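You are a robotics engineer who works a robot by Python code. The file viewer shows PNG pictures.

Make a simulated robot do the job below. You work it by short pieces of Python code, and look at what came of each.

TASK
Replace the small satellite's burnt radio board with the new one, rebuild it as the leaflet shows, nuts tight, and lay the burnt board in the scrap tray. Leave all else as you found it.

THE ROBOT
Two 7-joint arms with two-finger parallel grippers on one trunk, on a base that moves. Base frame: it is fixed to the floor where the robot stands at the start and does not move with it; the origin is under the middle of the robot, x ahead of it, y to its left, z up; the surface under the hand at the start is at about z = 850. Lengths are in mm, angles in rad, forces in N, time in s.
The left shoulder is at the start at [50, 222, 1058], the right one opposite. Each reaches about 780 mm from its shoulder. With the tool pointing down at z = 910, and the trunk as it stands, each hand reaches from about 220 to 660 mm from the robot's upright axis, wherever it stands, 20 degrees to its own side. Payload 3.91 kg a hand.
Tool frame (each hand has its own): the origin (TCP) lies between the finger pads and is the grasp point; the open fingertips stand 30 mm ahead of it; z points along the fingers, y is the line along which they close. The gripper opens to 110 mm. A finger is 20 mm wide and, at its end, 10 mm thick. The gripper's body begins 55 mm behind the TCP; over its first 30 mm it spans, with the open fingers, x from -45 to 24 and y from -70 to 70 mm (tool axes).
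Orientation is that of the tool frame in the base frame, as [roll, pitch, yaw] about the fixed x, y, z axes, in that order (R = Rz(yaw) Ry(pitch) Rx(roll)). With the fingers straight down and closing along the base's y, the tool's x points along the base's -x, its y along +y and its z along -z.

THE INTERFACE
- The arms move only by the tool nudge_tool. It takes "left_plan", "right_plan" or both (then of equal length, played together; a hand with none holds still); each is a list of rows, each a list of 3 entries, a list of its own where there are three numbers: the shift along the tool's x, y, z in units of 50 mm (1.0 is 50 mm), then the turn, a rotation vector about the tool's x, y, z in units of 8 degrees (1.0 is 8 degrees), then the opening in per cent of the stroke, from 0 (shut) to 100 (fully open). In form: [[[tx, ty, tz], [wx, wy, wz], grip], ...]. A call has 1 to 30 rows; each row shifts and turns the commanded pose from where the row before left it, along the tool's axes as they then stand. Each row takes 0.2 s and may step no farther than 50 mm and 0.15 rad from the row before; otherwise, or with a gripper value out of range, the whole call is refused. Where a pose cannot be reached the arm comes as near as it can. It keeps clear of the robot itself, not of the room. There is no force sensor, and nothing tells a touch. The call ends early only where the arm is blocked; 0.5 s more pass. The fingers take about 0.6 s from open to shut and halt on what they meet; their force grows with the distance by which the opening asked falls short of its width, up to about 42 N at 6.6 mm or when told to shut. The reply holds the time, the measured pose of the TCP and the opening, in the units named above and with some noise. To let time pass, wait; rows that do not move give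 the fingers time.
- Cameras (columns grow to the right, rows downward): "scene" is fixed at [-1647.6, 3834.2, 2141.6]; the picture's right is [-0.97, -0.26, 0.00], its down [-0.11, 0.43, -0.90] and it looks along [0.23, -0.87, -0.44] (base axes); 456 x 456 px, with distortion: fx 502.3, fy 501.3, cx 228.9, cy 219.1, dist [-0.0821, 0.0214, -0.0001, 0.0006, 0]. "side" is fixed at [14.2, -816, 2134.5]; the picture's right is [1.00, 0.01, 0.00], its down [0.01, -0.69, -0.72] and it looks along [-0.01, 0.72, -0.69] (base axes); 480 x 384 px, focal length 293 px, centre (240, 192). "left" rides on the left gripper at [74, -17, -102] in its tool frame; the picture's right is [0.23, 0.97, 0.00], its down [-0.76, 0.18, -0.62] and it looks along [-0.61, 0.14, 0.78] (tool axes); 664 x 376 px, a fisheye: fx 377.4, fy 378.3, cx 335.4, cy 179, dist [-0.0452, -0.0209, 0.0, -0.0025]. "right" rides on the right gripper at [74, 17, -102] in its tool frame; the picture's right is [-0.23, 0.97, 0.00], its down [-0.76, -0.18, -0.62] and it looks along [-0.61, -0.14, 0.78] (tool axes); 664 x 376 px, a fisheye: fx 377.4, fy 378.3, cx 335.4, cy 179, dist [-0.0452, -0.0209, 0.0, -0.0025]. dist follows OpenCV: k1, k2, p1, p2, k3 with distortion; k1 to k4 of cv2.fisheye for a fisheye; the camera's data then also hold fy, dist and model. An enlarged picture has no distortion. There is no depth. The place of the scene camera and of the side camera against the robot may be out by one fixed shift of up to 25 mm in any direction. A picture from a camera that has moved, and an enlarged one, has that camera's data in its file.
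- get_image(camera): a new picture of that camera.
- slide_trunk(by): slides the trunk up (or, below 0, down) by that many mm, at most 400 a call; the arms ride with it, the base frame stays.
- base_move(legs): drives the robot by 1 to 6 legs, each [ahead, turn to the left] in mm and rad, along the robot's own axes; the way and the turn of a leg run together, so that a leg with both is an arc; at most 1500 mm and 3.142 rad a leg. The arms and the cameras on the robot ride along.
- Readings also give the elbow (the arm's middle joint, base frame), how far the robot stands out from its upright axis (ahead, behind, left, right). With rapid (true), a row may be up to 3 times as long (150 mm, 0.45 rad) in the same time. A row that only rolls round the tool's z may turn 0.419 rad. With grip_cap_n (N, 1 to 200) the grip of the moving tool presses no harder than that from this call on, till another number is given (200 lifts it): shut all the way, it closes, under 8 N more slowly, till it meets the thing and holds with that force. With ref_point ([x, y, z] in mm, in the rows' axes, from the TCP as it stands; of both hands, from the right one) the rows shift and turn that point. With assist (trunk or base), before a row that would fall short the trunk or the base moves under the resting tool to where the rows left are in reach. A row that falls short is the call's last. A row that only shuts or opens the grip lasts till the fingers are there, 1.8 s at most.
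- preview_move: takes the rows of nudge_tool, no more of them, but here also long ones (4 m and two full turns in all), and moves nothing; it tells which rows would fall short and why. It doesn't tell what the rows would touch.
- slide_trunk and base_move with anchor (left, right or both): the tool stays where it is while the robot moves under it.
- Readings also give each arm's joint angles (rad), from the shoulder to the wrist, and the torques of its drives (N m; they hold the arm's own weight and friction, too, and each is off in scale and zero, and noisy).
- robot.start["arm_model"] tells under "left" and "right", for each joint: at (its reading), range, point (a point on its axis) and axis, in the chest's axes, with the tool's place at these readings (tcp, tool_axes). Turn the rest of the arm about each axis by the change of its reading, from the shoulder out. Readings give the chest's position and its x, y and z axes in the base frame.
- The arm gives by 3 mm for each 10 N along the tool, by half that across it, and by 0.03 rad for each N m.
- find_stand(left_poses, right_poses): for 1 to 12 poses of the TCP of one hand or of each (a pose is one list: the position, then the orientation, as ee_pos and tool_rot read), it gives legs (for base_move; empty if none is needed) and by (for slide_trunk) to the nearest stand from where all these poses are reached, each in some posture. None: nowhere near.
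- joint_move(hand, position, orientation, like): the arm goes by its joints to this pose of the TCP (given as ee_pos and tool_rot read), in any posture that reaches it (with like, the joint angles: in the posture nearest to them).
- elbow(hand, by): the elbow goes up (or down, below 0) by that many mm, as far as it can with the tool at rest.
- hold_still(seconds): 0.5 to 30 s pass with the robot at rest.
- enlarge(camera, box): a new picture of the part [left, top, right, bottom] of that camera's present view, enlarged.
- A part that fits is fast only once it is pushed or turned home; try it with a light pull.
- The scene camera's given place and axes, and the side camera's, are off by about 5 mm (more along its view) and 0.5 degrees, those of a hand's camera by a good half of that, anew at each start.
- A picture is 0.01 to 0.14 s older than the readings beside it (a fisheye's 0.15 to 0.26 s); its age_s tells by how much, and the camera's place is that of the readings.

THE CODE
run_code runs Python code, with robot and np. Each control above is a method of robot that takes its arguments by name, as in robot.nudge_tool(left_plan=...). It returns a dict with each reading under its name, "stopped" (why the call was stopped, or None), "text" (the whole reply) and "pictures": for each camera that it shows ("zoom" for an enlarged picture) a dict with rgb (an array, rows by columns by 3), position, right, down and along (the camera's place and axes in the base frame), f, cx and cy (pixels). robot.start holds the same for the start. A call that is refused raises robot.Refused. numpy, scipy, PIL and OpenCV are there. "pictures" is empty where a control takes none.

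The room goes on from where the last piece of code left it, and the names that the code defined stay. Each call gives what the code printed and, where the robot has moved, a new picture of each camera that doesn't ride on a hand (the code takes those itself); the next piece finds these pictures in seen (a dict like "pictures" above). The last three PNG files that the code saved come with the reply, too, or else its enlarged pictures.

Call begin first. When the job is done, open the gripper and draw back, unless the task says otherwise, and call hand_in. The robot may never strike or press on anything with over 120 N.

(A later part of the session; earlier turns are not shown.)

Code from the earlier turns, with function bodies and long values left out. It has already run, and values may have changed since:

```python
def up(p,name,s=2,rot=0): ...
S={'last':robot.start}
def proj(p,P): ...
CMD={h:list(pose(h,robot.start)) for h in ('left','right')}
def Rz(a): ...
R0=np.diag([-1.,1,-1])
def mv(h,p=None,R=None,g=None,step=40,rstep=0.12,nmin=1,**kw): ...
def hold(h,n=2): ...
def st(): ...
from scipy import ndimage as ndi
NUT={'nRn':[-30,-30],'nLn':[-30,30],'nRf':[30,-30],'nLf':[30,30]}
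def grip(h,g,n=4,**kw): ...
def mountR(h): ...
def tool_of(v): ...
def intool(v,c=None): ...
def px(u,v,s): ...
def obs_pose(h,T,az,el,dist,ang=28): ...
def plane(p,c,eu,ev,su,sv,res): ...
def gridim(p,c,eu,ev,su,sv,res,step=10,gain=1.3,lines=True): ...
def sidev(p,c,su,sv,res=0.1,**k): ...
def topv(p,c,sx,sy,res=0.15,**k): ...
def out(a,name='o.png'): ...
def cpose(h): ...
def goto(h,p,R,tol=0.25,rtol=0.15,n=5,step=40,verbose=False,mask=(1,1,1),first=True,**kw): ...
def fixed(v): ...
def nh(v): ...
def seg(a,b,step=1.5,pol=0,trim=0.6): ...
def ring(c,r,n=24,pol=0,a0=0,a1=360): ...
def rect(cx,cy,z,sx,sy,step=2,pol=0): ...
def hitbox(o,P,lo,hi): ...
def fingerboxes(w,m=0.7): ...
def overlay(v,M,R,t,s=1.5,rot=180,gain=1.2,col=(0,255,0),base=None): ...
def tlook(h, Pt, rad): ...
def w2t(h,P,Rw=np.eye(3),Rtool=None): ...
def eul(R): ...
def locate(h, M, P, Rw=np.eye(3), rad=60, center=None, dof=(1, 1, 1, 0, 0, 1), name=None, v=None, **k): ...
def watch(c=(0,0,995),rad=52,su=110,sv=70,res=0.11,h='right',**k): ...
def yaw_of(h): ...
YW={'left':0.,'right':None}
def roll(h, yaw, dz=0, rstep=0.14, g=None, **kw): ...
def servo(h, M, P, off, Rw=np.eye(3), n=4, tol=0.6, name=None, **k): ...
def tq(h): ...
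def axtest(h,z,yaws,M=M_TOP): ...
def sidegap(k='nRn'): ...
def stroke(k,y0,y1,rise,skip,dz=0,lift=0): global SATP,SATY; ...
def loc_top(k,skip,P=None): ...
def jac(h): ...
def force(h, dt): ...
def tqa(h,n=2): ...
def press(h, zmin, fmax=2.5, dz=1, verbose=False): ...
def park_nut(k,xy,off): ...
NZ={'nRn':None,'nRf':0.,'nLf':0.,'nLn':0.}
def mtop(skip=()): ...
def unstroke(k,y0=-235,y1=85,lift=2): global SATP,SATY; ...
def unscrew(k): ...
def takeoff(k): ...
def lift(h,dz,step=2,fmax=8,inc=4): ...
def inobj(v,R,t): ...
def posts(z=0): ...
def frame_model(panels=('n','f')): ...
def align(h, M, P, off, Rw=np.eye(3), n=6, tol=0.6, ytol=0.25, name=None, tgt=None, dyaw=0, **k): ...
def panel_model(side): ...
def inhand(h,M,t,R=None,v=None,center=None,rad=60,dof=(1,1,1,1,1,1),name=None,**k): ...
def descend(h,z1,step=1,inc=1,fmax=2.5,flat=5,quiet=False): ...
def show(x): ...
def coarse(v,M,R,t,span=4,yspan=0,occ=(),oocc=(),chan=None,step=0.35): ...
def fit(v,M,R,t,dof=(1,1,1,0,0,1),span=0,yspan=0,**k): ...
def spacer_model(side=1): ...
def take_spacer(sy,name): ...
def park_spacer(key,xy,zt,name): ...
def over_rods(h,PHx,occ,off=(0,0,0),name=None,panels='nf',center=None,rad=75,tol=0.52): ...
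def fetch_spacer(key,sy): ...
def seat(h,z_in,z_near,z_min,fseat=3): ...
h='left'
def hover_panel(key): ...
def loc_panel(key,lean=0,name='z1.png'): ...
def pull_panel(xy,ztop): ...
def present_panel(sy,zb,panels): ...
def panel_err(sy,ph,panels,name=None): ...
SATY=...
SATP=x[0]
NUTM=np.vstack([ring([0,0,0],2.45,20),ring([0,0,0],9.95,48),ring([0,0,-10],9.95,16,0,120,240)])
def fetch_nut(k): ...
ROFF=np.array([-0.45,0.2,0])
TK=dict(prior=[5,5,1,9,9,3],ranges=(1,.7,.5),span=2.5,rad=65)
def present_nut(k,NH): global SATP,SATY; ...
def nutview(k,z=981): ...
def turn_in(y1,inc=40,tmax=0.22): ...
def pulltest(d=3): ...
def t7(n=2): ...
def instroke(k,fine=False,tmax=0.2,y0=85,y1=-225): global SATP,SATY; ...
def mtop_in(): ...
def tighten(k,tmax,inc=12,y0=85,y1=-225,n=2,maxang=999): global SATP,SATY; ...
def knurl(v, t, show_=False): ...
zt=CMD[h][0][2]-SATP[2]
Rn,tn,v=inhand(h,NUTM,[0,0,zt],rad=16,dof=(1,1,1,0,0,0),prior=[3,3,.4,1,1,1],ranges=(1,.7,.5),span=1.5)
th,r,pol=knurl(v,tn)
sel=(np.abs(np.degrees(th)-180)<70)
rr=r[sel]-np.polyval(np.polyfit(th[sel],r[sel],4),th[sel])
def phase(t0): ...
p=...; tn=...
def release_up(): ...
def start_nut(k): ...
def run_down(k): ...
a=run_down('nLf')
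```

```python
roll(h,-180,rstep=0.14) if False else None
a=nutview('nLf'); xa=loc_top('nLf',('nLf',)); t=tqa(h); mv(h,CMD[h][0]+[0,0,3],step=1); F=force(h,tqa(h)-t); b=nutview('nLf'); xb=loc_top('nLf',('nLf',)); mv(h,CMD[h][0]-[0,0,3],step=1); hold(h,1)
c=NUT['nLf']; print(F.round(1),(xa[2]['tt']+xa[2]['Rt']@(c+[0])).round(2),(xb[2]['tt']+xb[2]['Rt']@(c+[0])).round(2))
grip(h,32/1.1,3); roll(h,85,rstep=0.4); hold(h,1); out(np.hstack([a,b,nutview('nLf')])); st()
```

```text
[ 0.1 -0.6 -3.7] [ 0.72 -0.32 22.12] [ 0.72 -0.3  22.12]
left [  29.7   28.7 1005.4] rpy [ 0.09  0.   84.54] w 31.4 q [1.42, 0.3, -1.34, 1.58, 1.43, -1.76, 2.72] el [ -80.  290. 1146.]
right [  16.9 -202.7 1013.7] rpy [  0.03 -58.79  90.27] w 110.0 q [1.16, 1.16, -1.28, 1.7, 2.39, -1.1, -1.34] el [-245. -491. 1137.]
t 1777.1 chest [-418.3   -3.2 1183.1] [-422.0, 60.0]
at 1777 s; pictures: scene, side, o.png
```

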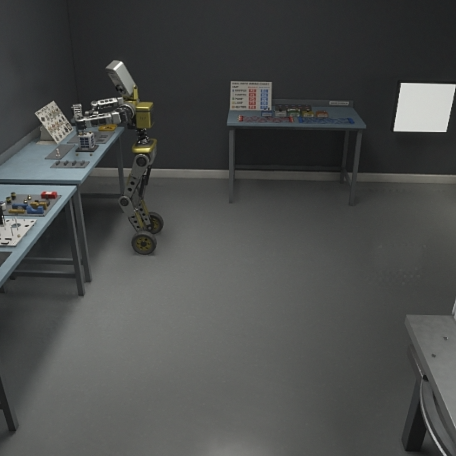

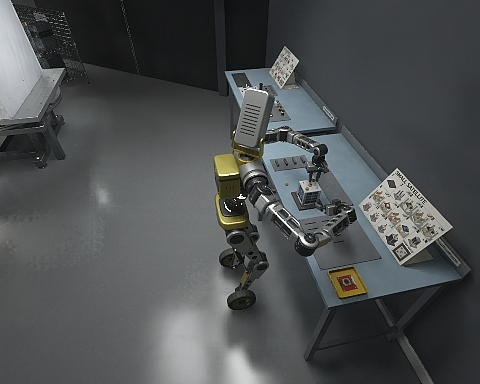

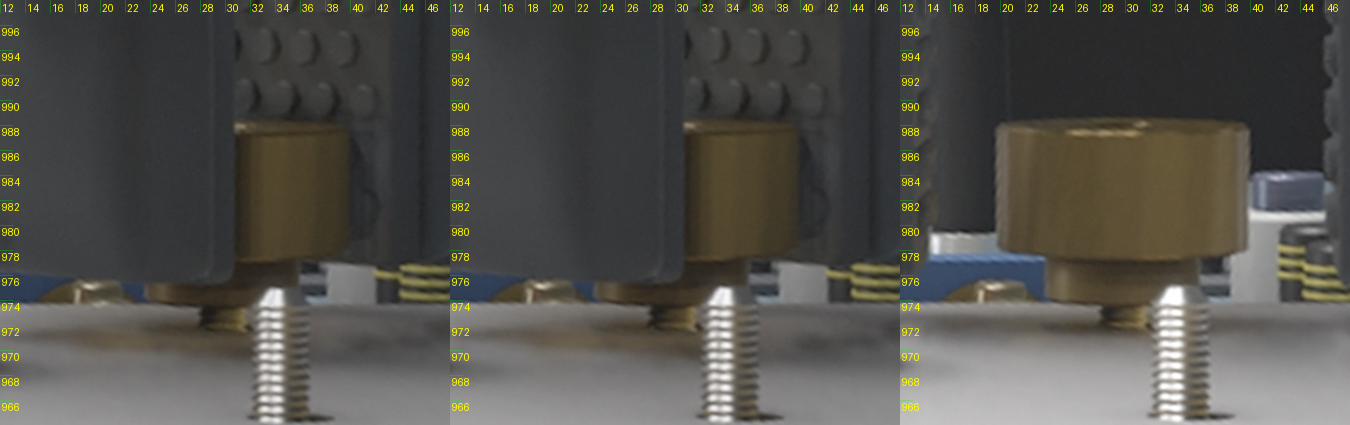

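```python
NZ['nLf']=2.15; a=run_down('nLf')
d=tighten('nLf',0.13,inc=25,n=1); grip(h,32/1.1,3); roll(h,85,rstep=0.4); hold(h,1); out(np.hstack([a,nutview('nLf')])); st()
```

```text
servo 0 err [-0.08 -0.13] at [  2.42  -2.38 987.32] [0.03 0.01 0.09] 0.74 203 tilt [-0.03 -0.01 -0.76]
  gap~1.55 17.6 [(5, -0.07), (-75, 0.05), (-155, 0.01), (-225, -0.05)]
servo 0 err [0.04 0.27] at [  2.47  -1.91 987.61] [-0.18  0.08 -0.04] 0.8 201 tilt [ 0.18 -0.08 -0.51]
  gap~0.94 17.3 [(5, -0.04), (-75, -0.02), (-155, 0.05), (-225, -0.02)]
servo 0 err [-0.26 -0.28] at [  2.27  -2.56 987.09] [-0.15  0.03  0.15] 0.79 199 tilt [ 0.15 -0.03 -0.84]
  gap~0.34 18.3 [(5, -0.04), (-75, -0.08), (-155, -0.04), (-225, -0.03)]
servo 0 err [-0.24 -0.22] at [  2.48  -2.68 987.41] [-0.32  0.1   0.51] 0.8 202 tilt [ 0.32 -0.09 -0.99]
  tighten True 18.2 [(60, 0.03), (35, 0.06), (10, 0.03), (-15, 0.07), (-40, 0.01), (-65, 0.0), (-90, -0.03), (-115, -0.07), (-140, -0.1), (-145, -0.08), (-170, -0.12), (-175, -0.15)] sat yaw 0.02
left [  30.4   28.5 1006.4] rpy [-0.03 -0.06 84.26] w 32.4 q [1.35, 0.3, -1.28, 1.58, 1.35, -1.79, 2.7] el [ -82.  285. 1136.]
right [  16.8 -203.3 1014.2] rpy [  0.03 -58.79  90.27] w 110.0 q [1.18, 1.16, -1.34, 1.69, 2.41, -1.07, -1.39] el [-241. -491. 1146.]
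t 1854.6 chest [-418.3   -3.7 1195.9] [-437.0, 45.0]
at 1855 s; pictures: scene, side, o.png
```

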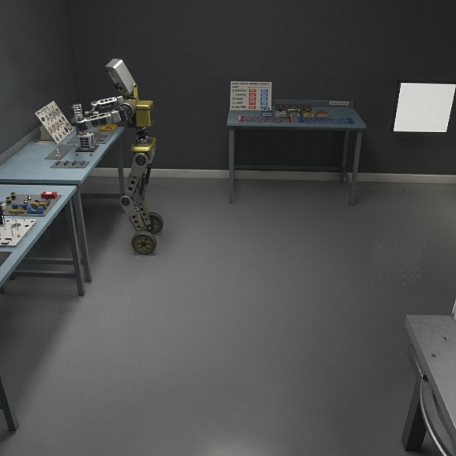

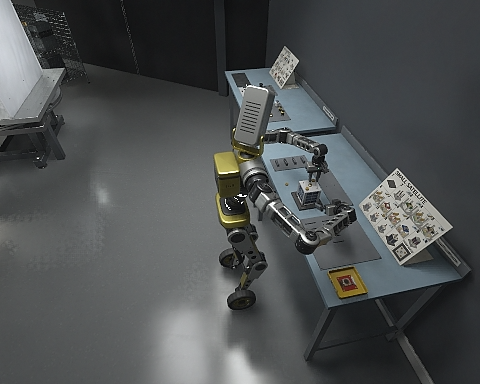

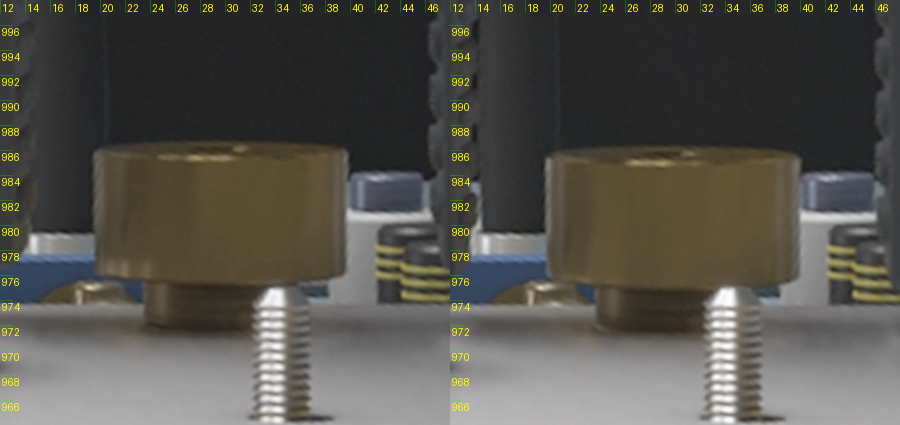

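```python
NZ['nLf']=0.
def start_nut(k):
    h='left'; NH=fetch_nut(k); e=present_nut(k,NH); assert np.abs(e[:2]).max()<0.8
    z0=CMD[h][0][2]; hit=descend(h,z0-14,fmax=2.0,quiet=True); x=loc_top(k,(k,)); c=NUT[k]
    g=lambda x:round(float((x[2]['tt']+x[2]['Rt']@(c+[0]))[2]-NH[1][2]),2)
    print('gap',g(x)); assert hit and g(x)<3.8
    print(turn_in(-225,inc=80)); g1=g(loc_top(k,(k,))); t=tqa(h); mv(h,CMD[h][0]+[0,0,4],step=1); F=force(h,tqa(h)-t); g2=g(loc_top(k,(k,))); mv(h,CMD[h][0]-[0,0,4],step=1); hold(h,1)
    print('pull',F.round(1),g1,g2); assert g2-g1<1.0 or F[2]<-5
    NZ[k]=2.15
mv(h,CMD[h][0]+[0,0,20],step=8); start_nut('nLn'); a=run_down('nLn')
d=tighten('nLn',0.13,inc=25,n=1); grip(h,32/1.1,3); roll(h,85,rstep=0.4); hold(h,1); out(np.hstack([a,nutview('nLn')])); st()
```

```text
servo 0 err [ 0.32 -0.54] at [-74.68 152.46 865.14] [-0.22  0.03  0.58] 0.94 84 tilt [ 0.22 -0.03 -0.58]
17.7 20.8592126410756
in hand [-0.1   0.06 20.86] [0. 0. 0.] {'n': 66, 'inl': 0.92, 'med': 0.055, 'cov': 0.92}
nut err [ 0.39 -0.18 -4.86] 0.68 169 [  2.96  -2.11 986.26]
descend HIT [[1014.0, 0.3, -0.3, 0.0], [1013.0, 0.1, -0.4, 0.1], [1012.0, 0.3, 0.0, -0.1], [1011.0, -0.2, 0.1, -0.2], [1010.0, -0.6, 0.7, -0.5], [1009.0, -0.2, 0.3, 2.6]]
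gap 2.12
[-0.05, -0.04, -0.03, -0.05]
pull [ 1.8 -0.7 -9.5] 1.45 1.52
servo 0 err [-0.11 -0.02] at [  2.44  -2.12 986.82] [-0.21  0.07  0.19] 0.76 232 tilt [ 0.21 -0.06 -0.75]
  gap~1.55 17.7 [(5, -0.03), (-75, -0.01), (-155, -0.03), (-225, -0.03)]
servo 0 err [0.02 0.4 ] at [  2.62  -1.64 987.08] [ 0.   -0.08  0.29] 0.79 234 tilt [-0.    0.08 -0.87]
  gap~0.94 18.0 [(5, -0.04), (-75, -0.06), (-155, -0.05), (-225, -0.01)]
servo 0 err [0.02 0.13] at [  2.51  -2.02 987.37] [-0.04 -0.04  0.08] 0.77 234 tilt [ 0.04  0.04 -0.48]
  gap~0.34 18.5 [(5, -0.02), (-75, 0.07), (-155, 0.07), (-225, 0.04)]
servo 0 err [0.18 0.07] at [  3.    -1.76 986.81] [-0.17  0.14  0.7 ] 0.81 235 tilt [ 0.17 -0.13 -1.02]
  tighten False 18.8 [(60, 0.0), (35, 0.03), (10, 0.01), (-15, 0.07), (-40, 0.05), (-65, 0.09), (-90, 0.04), (-115, 0.01), (-140, -0.01), (-165, -0.13), (-170, -0.13), (-175, -0.06), (-200, -0.06), (-225, -0.12)] sat yaw -0.37
left [ -30.5   28.7 1005.3] rpy [-0.02 -0.06 84.31] w 31.7 q [1.47, 0.37, -1.39, 1.84, 1.52, -1.74, 2.92] el [ -84.  311. 1148.]
right [  16.2 -202.4 1014.1] rpy [ -0.09 -58.73  90.27] w 110.0 q [1.21, 1.17, -1.31, 1.71, 2.4, -1.1, -1.33] el [-242. -492. 1130.]
t 1981.3 chest [-417.8   -2.7 1172.5] [-417.0, 66.0]
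at 1981 s; pictures: scene, side, z2.png, o.png
```

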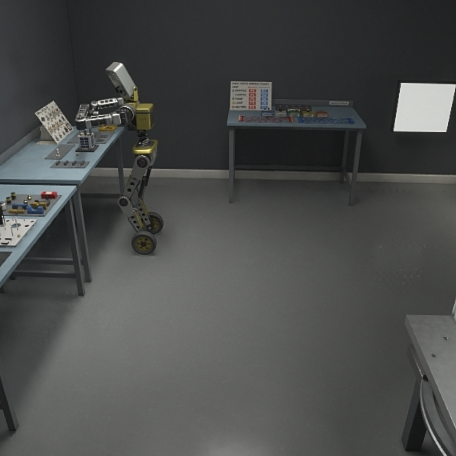

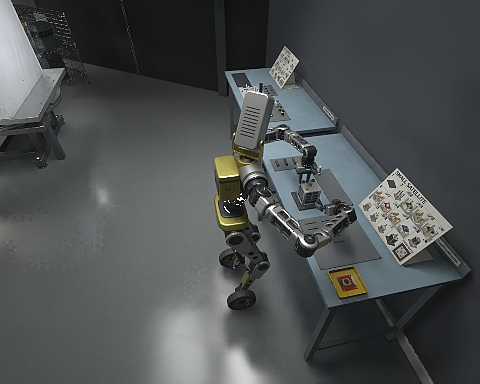

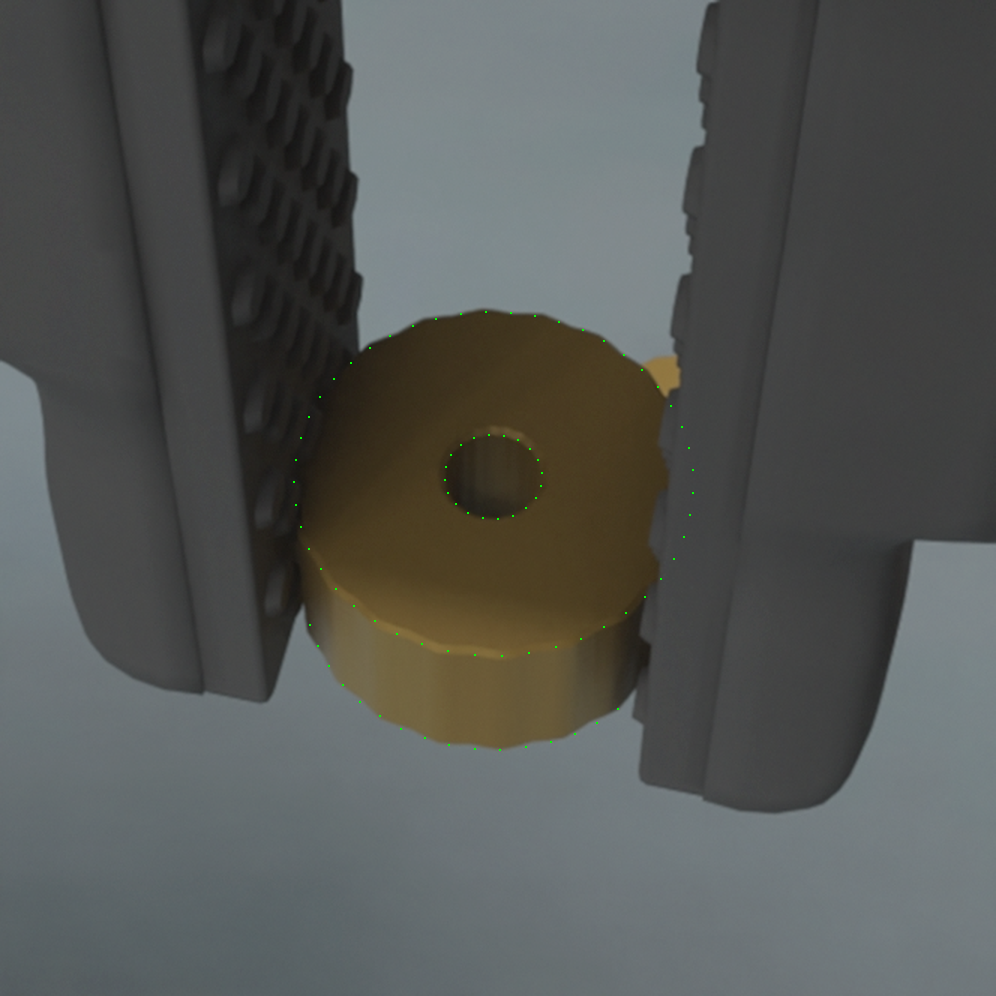

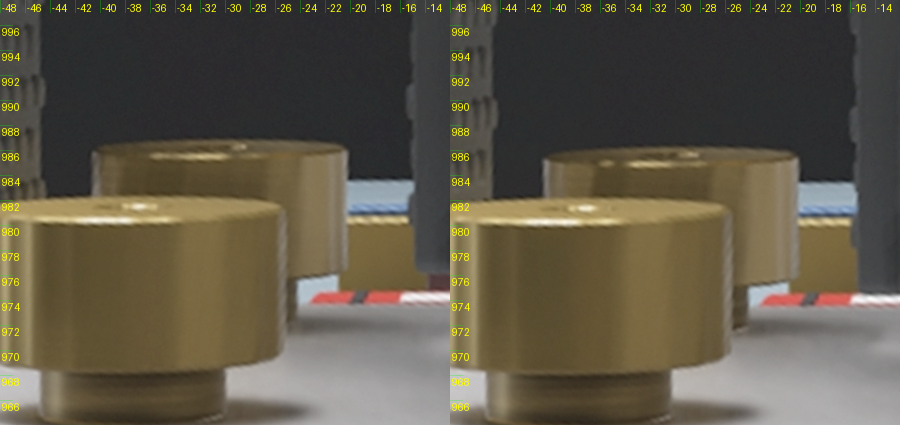

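```python
import inspect
h='left'; NZ['nLn']=0.; mv(h,CMD[h][0]+[0,0,20],step=8); start_nut('nRf')
```

```text
servo 1 err [ 0.39 -0.48] at [ 33.39 153.52 864.95] [ 0.11 -0.05  0.9 ] 0.96 83 tilt [-0.11  0.05 -0.9 ]
17.9 21.05103651731065
in hand [-0.49 -0.03 21.12] [0. 0. 0.] {'n': 66, 'inl': 0.88, 'med': 0.071, 'cov': 0.88}
nut err [-0.18  0.21 -3.06] 0.77 159 [  2.24  -1.6  987.84]
descend HIT [[1015.0, 0.1, -0.4, 0.2], [1014.0, -0.3, 0.4, 1.1], [1013.0, -0.1, 0.2, -0.1], [1012.0, -0.1, 0.4, -0.4], [1011.0, -0.3, 1.0, -1.6], [1010.0, -0.4, 2.7, 2.1]]
gap 1.96
[-0.03, -0.03, -0.05, -0.04]
pull [ -1.    0.7 -10.6] 1.9 1.64
at 2022 s; pictures: scene, side, z2.png
```

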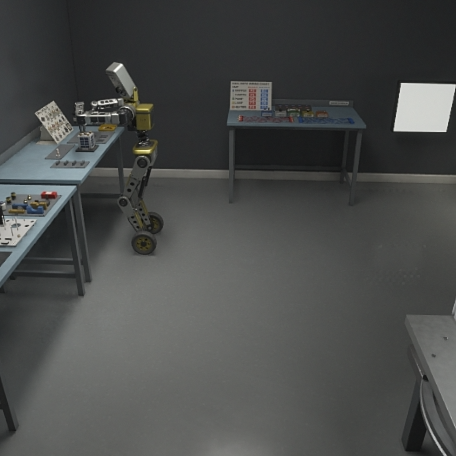

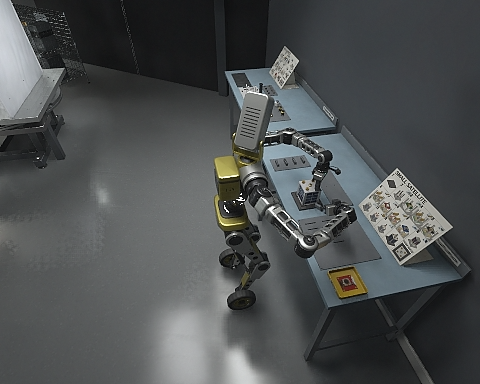

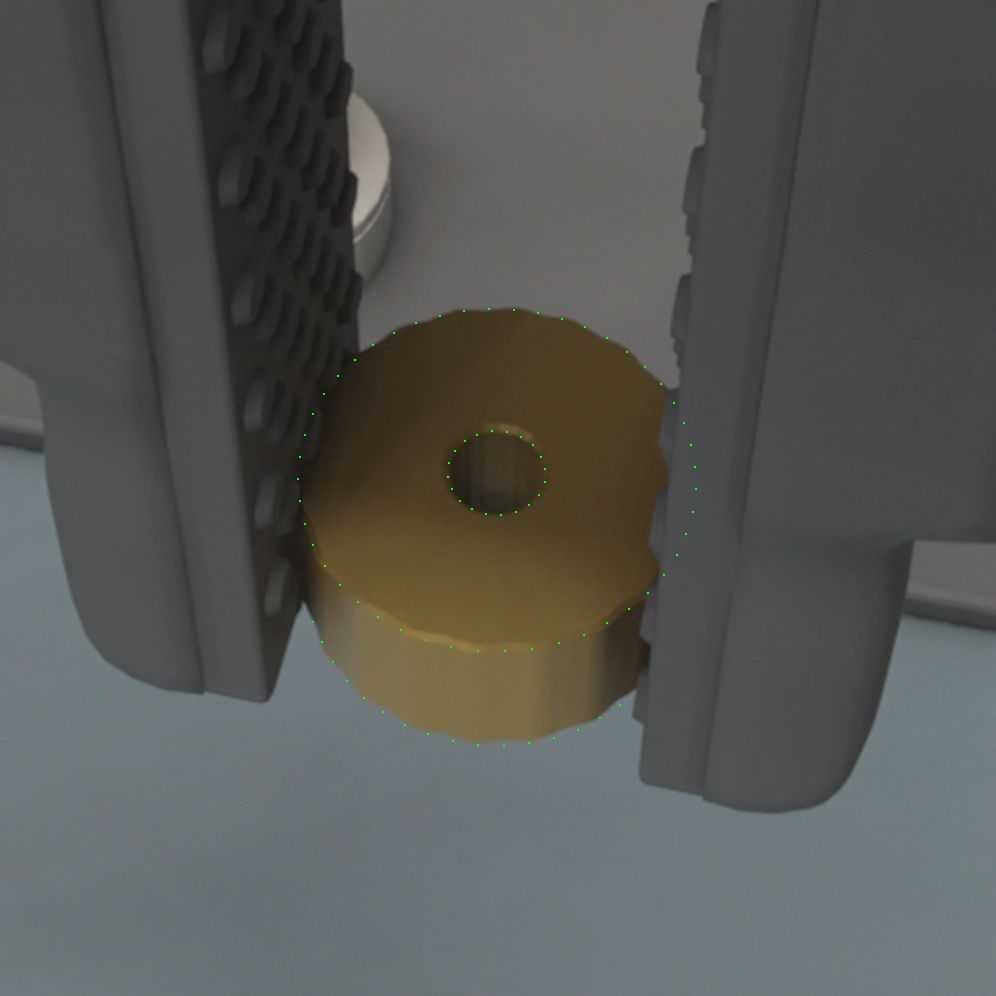

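```python
a=run_down('nRf'); out(a,'a.png'); print(NZ)
```

```text
servo 0 err [ 0.34 -0.15] at [  2.42  -2.72 987.17] [ 0.02 -0.22  0.71] 0.87 178 tilt [-0.02  0.22 -1.08]
  gap~1.55 17.6 [(5, -0.02), (-75, -0.04), (-155, -0.04), (-225, 0.07)]
servo 0 err [ 0.26 -0.07] at [  2.34  -2.64 987.93] [0.21 0.1  0.72] 0.88 178 tilt [-0.21 -0.1  -1.01]
  gap~0.94 17.8 [(5, -0.03), (-75, -0.04), (-155, -0.02), (-225, -0.04)]
servo 1 err [-0.14  0.05] at [  2.84  -2.63 987.41] [-0.13  0.3   0.92] 0.89 182 tilt [ 0.13 -0.3  -1.15]
  gap~0.34 18.0 [(5, -0.03), (-75, -0.06), (-155, -0.05), (-225, 0.07)]
{'nRn': 0.0, 'nRf': 0.34166666666666734, 'nLf': 0.0, 'nLn': 0.0}
at 2075 s; pictures: scene, side, a.png
```

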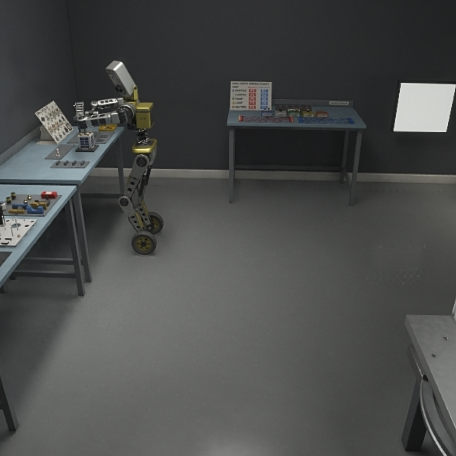

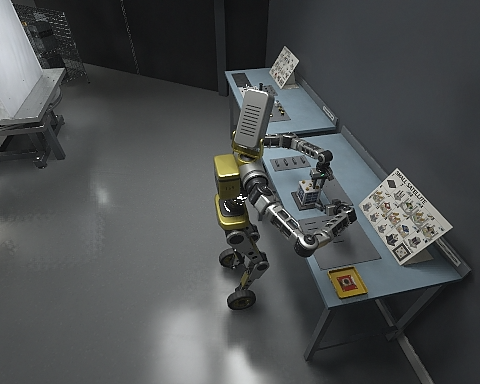

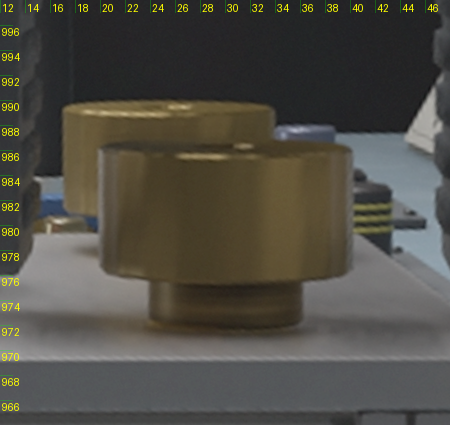

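```python
d=tighten('nRf',0.13,inc=25,n=1); print(d,NZ)
```

```text
servo 0 err [-0.41 -0.29] at [  2.56  -2.98 987.81] [ 0.05 -0.15  0.94] 0.86 184 tilt [-0.05  0.15 -1.06]
  tighten True 18.2 [(60, 0.0), (35, -0.01), (10, 0.0), (-15, 0.0), (-40, 0.02), (-65, 0.0), (-90, -0.04), (-115, -0.08), (-140, -0.12), (-145, -0.1), (-150, -0.13), (-155, -0.11), (-160, -0.1), (-165, -0.12), (-170, -0.1), (-175, -0.11), (-180, -0.11), (-185, -0.11), (-190, -0.13), (-195, -0.14)] sat yaw 1.09
True {'nRn': 0.0, 'nRf': 0, 'nLf': 0.0, 'nLn': 0.0}
at 2108 s; pictures: scene, side, 3981_zoom.png, 4053_zoom.png
```

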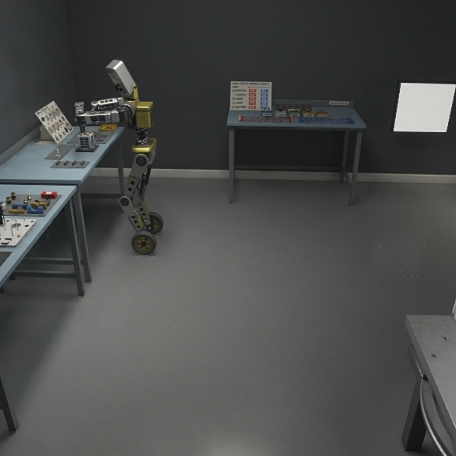

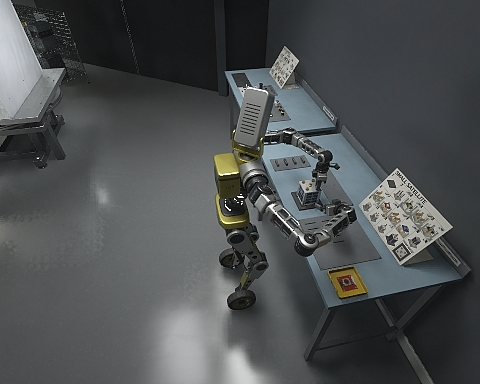

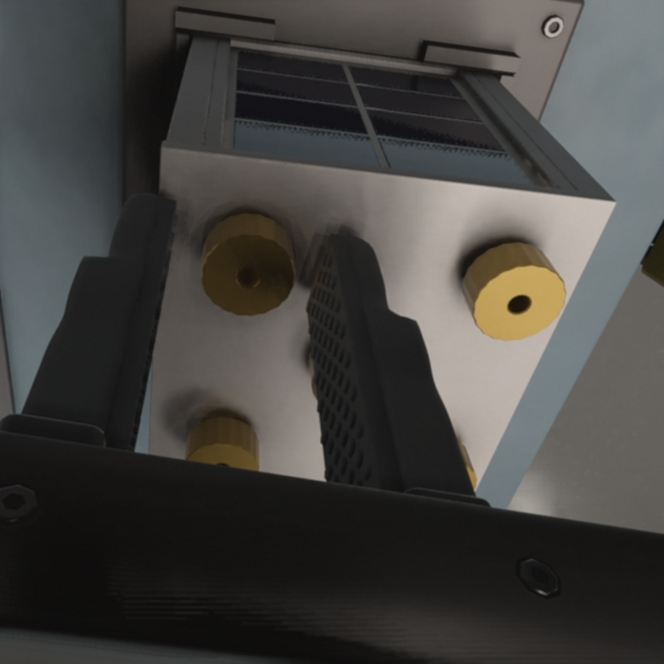

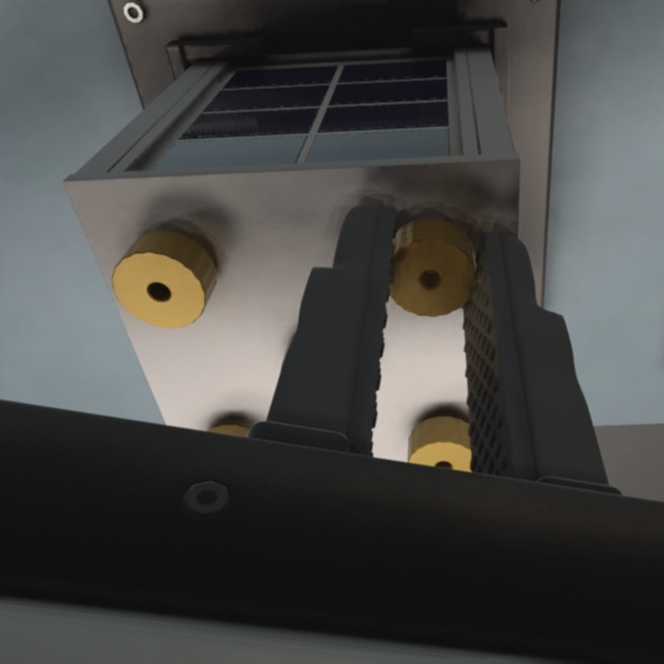

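```python
def final_t(k,tmax=0.3,maxang=90,y0=85,inc=5):
    global SATP,SATY
    h='left'; c=NUT[k]; grip(h,32/1.1,2)
    tgt=np.array([round(SATP[0]+c[0]),round(SATP[1]+c[1])])
    if np.abs(CMD[h][0][:2]-tgt).max()>5:
        if CMD[h][0][2]<1027: mv(h,[*CMD[h][0][:2],1030],step=8)
        mv(h,[*tgt,1030],step=20)
    if abs(YW[h]-y0)>1e-6: roll(h,y0,rstep=0.4)
    hold(h,1)
    x=servo(h,mtop_in(),SATP,np.r_[c,0]+ROFF,Rz(np.radians(SATY)),center=[c[0]*.5,c[1]*.5,985],tol=0.55,**{**TK,'span':1.5}); SATP=x[0]; SATY=eul(x[1])[2]
    z=round(SATP[2]+21.3-CMD[h][0][2])
    if z:
        mv(h,CMD[h][0]+[0,0,z],step=6); hold(h,1)
        if abs(z)>3:
            x=servo(h,mtop_in(),SATP,np.r_[c,0]+ROFF,Rz(np.radians(SATY)),center=[c[0]*.5,c[1]*.5,985],tol=0.55,**{**TK,'span':1.5}); SATP=x[0]; SATY=eul(x[1])[2]
    t00=t7(3); grip(h,0,4); tn=np.array([0,0,21.3]); tn,p,a=phase(tn); print(k,'open t7 %.2f'%t00,'start',YW[h],round(t7(2),2),p,a,tn.round(1))
    return cont_t(k,tn,tmax,maxang,inc)
def cont_t(k,tn,tmax,maxang,inc=5):
    h='left'; ye=max(-225,YW[h]-maxang)
    while YW[h]>ye+1e-6:
        roll(h,max(ye,YW[h]-inc),rstep=0.07); t=t7(3); tn,p,a=phase(tn)
        print('  ',YW[h],'t %.2f'%t,'ph',p,a,'w',S['last']['left_gripper_width'],tn.round(1))
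        if t<-tmax: break
    x=loc_top(k,(k,)); print('  sat',x[0].round(1),'yaw',eul(x[1])[2]); return tn
tn=final_t('nRf',0.28,90)
```

```text
servo 0 err [0.08 0.04] at [  3.19  -2.51 987.48] [-0.22  0.    0.67] 0.89 183 tilt [ 0.22  0.   -0.91]
nRf open t7 0.00 start 85 -0.03 7.0 0.084 [ 0.1 -0.  21.4]
   80 t -0.09 ph 7.3 0.086 w 17.6 [ 0.1 -0.  21.4]
   75 t -0.07 ph 7.1 0.086 w 17.6 [ 0.  -0.  21.5]
   70 t -0.13 ph 7.2 0.086 w 17.6 [ 0.  -0.  21.6]
   65 t -0.16 ph 7.3 0.08 w 17.6 [-0.1 -0.  21.6]
   60 t -0.10 ph 7.5 0.08 w 17.6 [-0.1 -0.  21.7]
   55 t -0.12 ph 7.4 0.086 w 17.6 [-0.1 -0.  21.7]
   50 t -0.10 ph 7.0 0.077 w 17.6 [-0.1  0.  21.8]
   45 t -0.13 ph 7.1 0.084 w 17.6 [-0.2 -0.  21.9]
   40 t -0.10 ph 6.9 0.079 w 17.6 [-0.2 -0.  21.9]
   35 t -0.14 ph 7.2 0.079 w 17.6 [-0.2 -0.  22. ]
   30 t -0.16 ph 7.0 0.089 w 17.6 [-0.2  0.  22. ]
   25 t -0.16 ph 6.5 0.09 w 17.6 [-0.2 -0.  22.1]
   20 t -0.14 ph 6.8 0.079 w 17.6 [-0.3 -0.1 22.1]
   15 t -0.15 ph 7.0 0.078 w 17.6 [-0.3 -0.  22.2]
   10 t -0.14 ph 7.0 0.093 w 17.6 [-0.3 -0.  22.2]
   5 t -0.15 ph 7.1 0.107 w 17.6 [-0.3 -0.  22.3]
   0 t -0.17 ph 7.1 0.101 w 17.6 [-0.4 -0.  22.3]
   -5 t -0.15 ph 7.1 0.096 w 17.6 [-0.4 -0.  22.3]
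  sat [  2.6  -2.8 987.4] yaw 0.43
at 2144 s; pictures: scene, side, 4168_zoom.png, 4174_zoom.png, 4175_zoom.png
```

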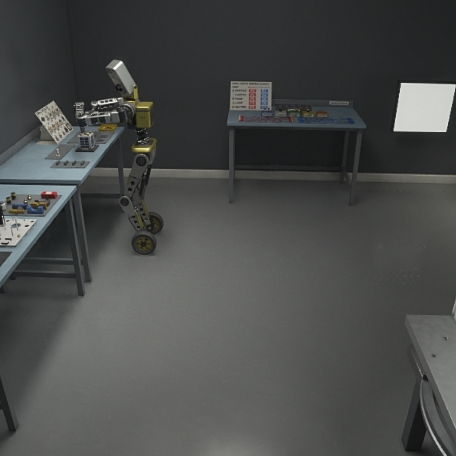

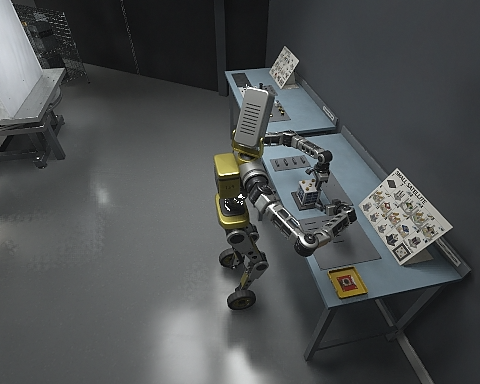

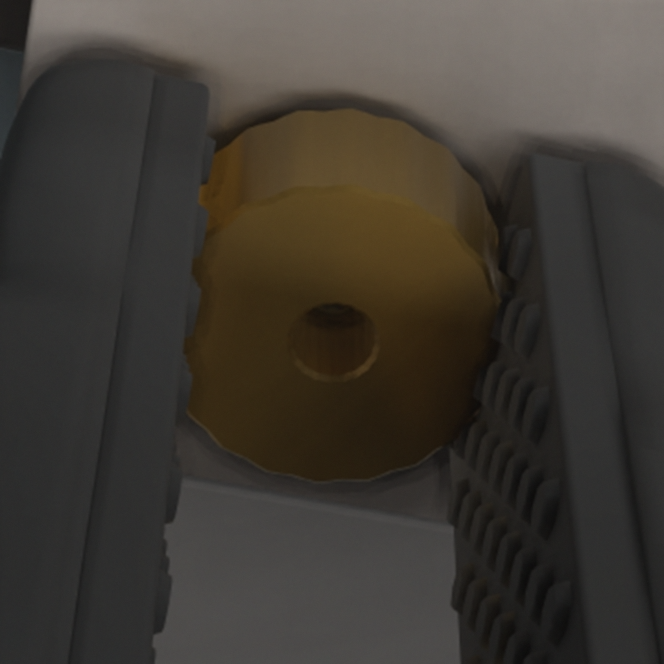

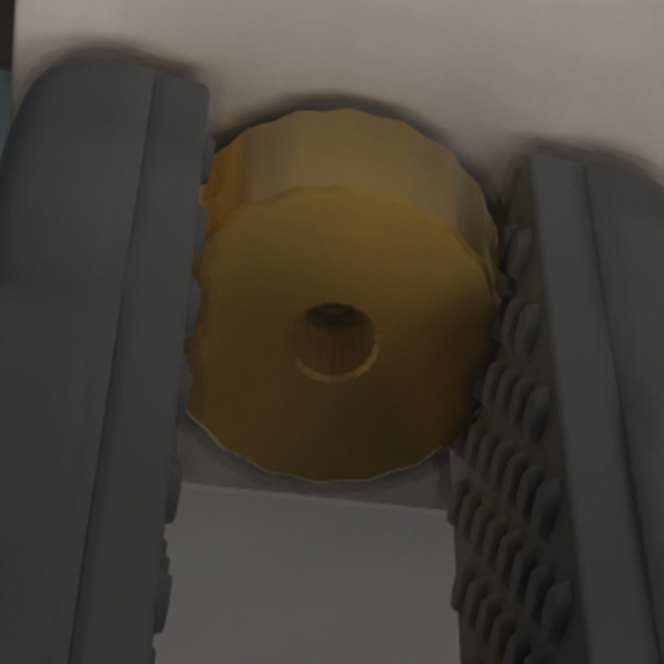

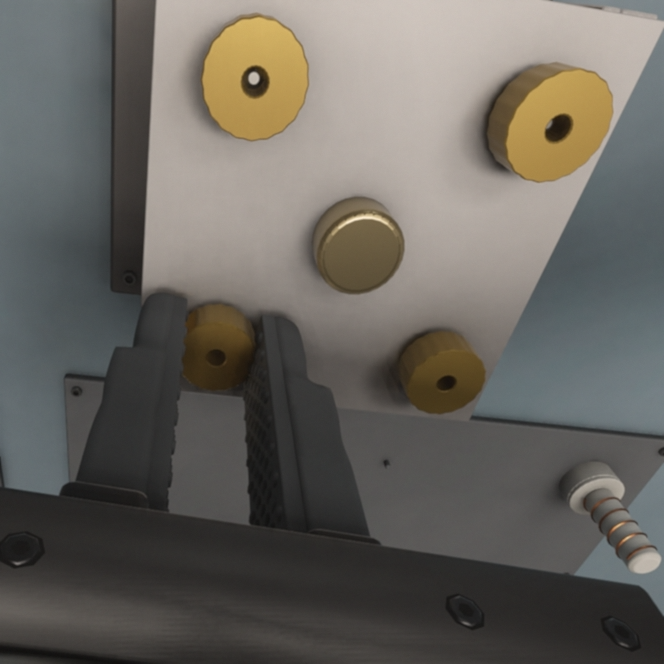

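```python
tn=cont_t('nRf',tn,0.27,130,inc=10)
```

```text
-15 t -0.17 ph 7.4 0.079 w 17.6 [-0.4 -0.  22.4]
   -25 t -0.17 ph 7.3 0.072 w 17.6 [-0.4 -0.  22.4]
   -35 t -0.21 ph 7.5 0.068 w 17.6 [-0.4 -0.  22.4]
   -45 t -0.16 ph 8.0 0.072 w 17.7 [-0.4 -0.  22.4]
   -55 t -0.21 ph 7.5 0.074 w 17.7 [-0.4  0.  22.5]
   -65 t -0.18 ph 8.8 0.093 w 17.7 [-0.4  0.1 22.6]
   -75 t -0.23 ph -8.7 0.09 w 17.7 [-0.4  0.1 22.6]
   -85 t -0.21 ph -3.0 0.084 w 18.4 [ 0.6  0.1 22.6]
   -95 t -0.18 ph 5.8 0.085 w 18.9 [ 0.2  0.1 22.6]
   -105 t -0.15 ph -3.9 0.074 w 18.8 [ 0.6  0.1 22.6]
   -115 t -0.02 ph 7.2 0.086 w 18.1 [ 0.4  0.1 22.6]
   -125 t -0.21 ph -1.9 0.092 w 17.5 [-0.4  0.1 22.6]
   -135 t -0.23 ph 2.5 0.096 w 17.9 [-0.8  0.1 22.6]
  sat [  3.   -2.8 986.7] yaw -0.16
at 2168 s; pictures: scene, side, 4248_zoom.png, 4254_zoom.png, 4255_zoom.png
```

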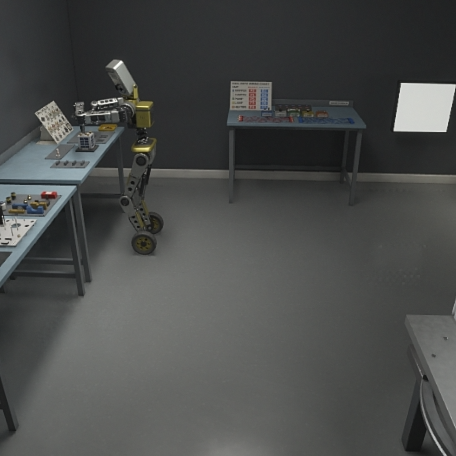

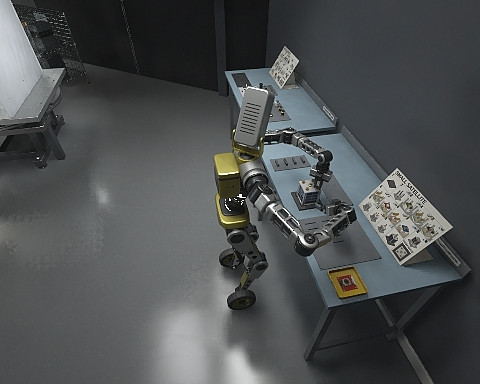

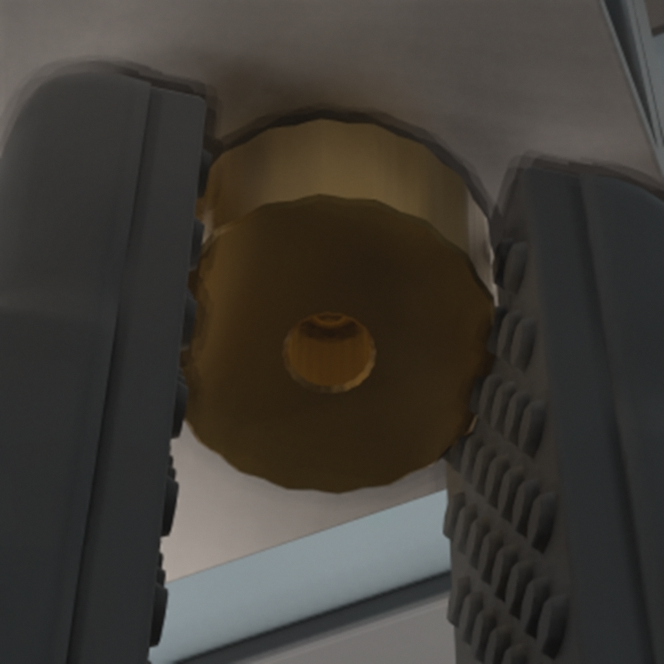

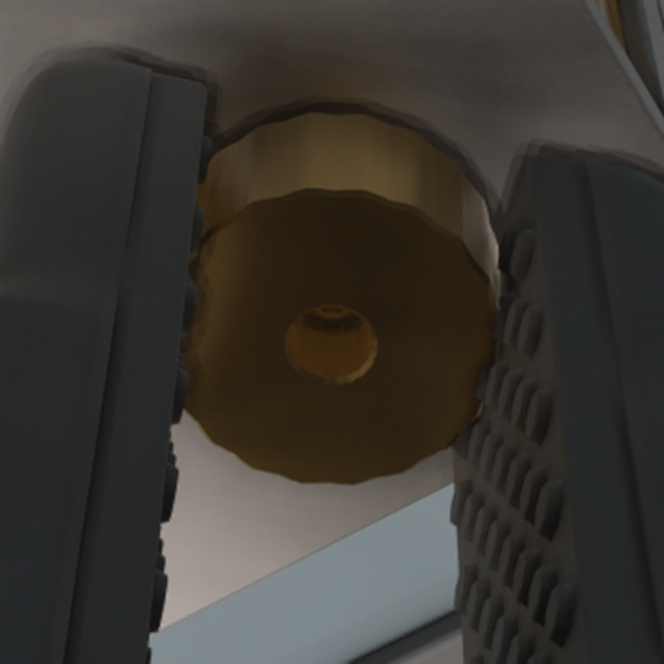

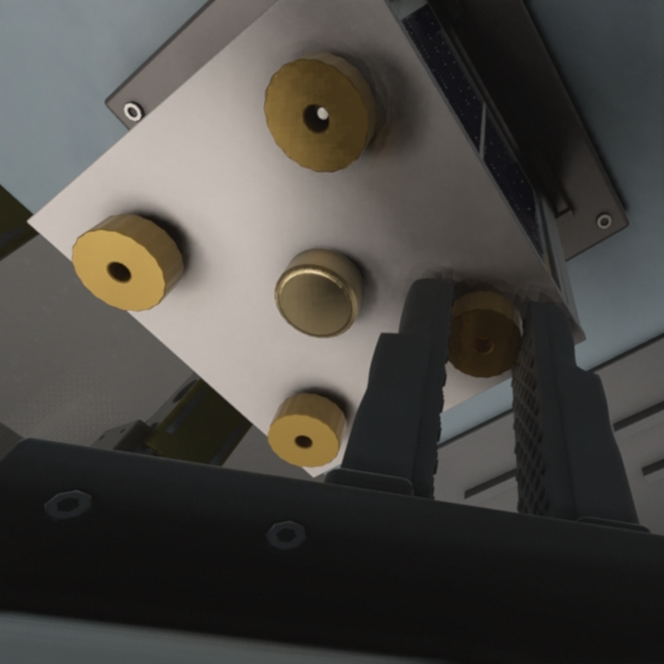

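```python
def cont_t(k,tn,tmax,maxang,inc=10):
    h='left'; ye=max(-225,YW[h]-maxang); p0=phase(tn)[1]; slip=0; L=[]
    while YW[h]>ye+1e-6:
        roll(h,max(ye,YW[h]-inc),rstep=0.07); t=t7(2); tn,p,a=phase(tn); dp=(p-p0+5)%18-5; slip+=dp; p0=p
        L.append((YW[h],round(t,2),round(slip,1),S['last']['left_gripper_width'],round(float(tn[2]),1)))
        if t<-tmax or (slip>25 and min(l[1] for l in L)<-0.19): break
    print(k,L)
    x=loc_top(k,(k,)); print('  sat',x[0].round(1),'yaw',eul(x[1])[2]); return tn
release_up()
tn=final_t('nLn',0.3,300,inc=10)
```

```text
servo 1 err [ 0.16 -0.21] at [  2.83  -2.18 986.74] [-0.27 -0.    0.43] 0.76 251 tilt [ 0.27  0.01 -0.81]
servo 0 err [0.1 0.2] at [  2.72  -1.83 987.43] [-0.31 -0.14  0.33] 0.82 258 tilt [ 0.31  0.14 -0.74]
nLn open t7 0.01 start 85 0.01 -7.3 0.093 [-0.3  0.1 21.3]
nLn [(75, -0.12, 0.6, 19.0, 21.3), (65, -0.05, 9.7, 18.2, 21.3), (55, -0.08, 19.7, 17.4, 21.3), (45, -0.17, 21.8, 17.4, 21.4), (35, -0.14, 22.2, 17.4, 21.4), (25, -0.17, 22.6, 17.4, 21.4), (15, -0.12, 21.8, 17.4, 21.4), (5, -0.2, 22.3, 17.4, 21.4), (-5, -0.15, 22.4, 17.4, 21.4), (-15, -0.17, 22.5, 17.4, 21.4), (-25, -0.04, 22.9, 17.7, 21.4), (-35, -0.17, 23.5, 17.7, 21.4), (-45, -0.23, 23.5, 17.7, 21.4), (-55, -0.19, 23.2, 17.7, 21.5), (-65, -0.21, 23.9, 17.8, 21.5), (-75, -0.24, 25.2, 17.8, 21.5)]
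  sat [  1.8  -0.3 988. ] yaw -0.75
at 2205 s; pictures: scene, side, 4356_zoom.png, 4361_zoom.png, 4362_zoom.png
```

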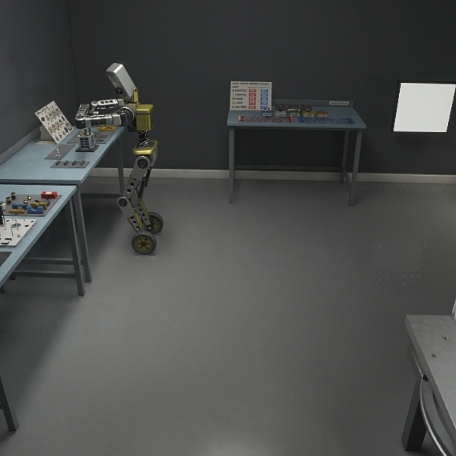

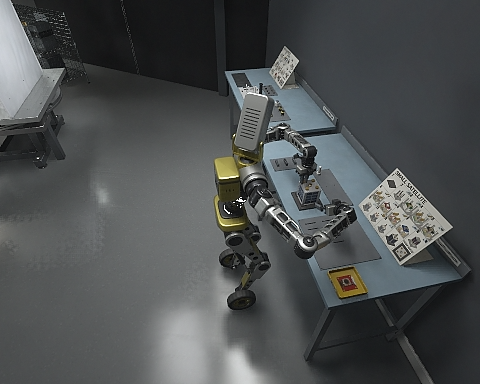

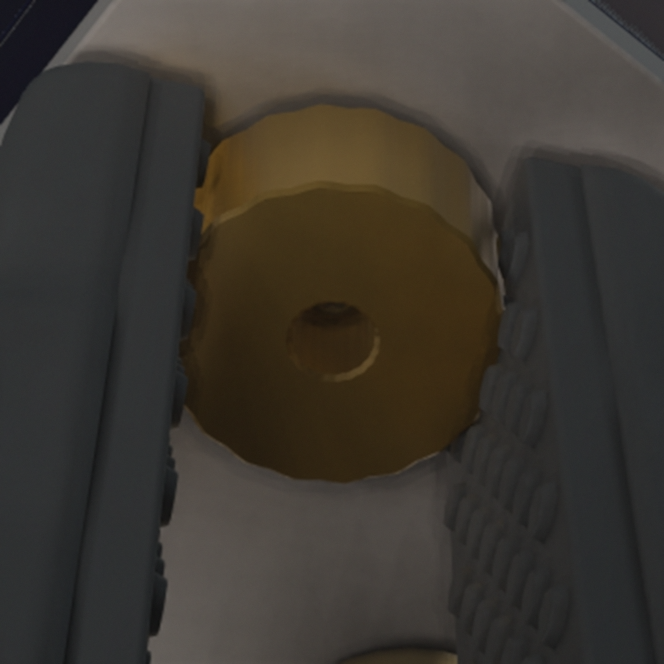

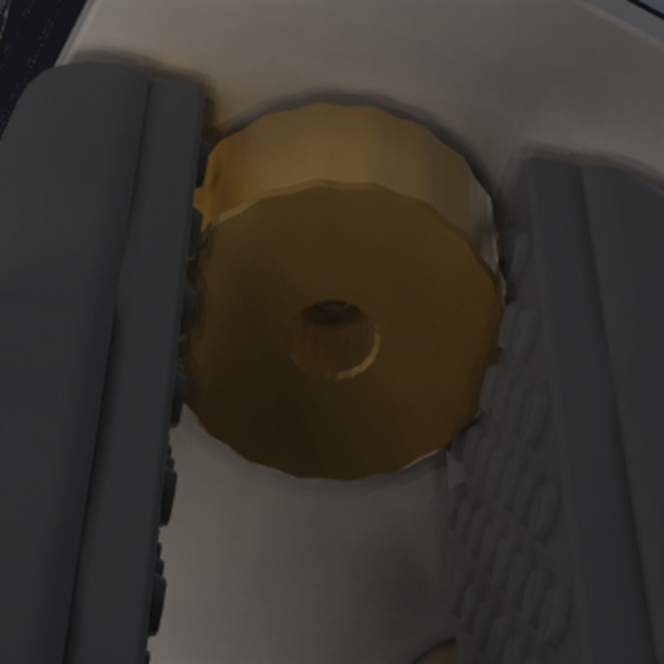

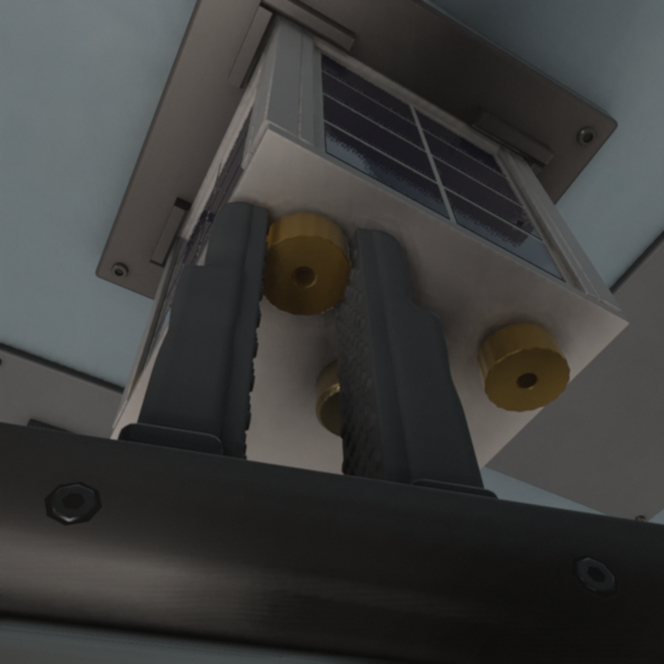

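```python
tn=cont_t('nLn',tn,0.32,40,inc=8); release_up()
x=loc_top('nLn',()); print(x[0],eul(x[1]))
```

```text
nLn [(-83, -0.24, 0.2, 17.8, 21.5), (-91, -0.21, 3.4, 18.0, 21.6), (-99, -0.21, 9.3, 18.5, 21.6), (-107, -0.21, 17.5, 18.9, 21.6), (-115, -0.11, 25.5, 18.8, 21.7)]
  sat [  2.3   0.7 988.1] yaw -0.33
[  1.67527139  -0.33741095 988.8609733 ] [-0.17 -0.13 -0.25]
at 2214 s; pictures: scene, side, 4389_zoom.png, 4390_zoom.png, 4394_zoom.png
```

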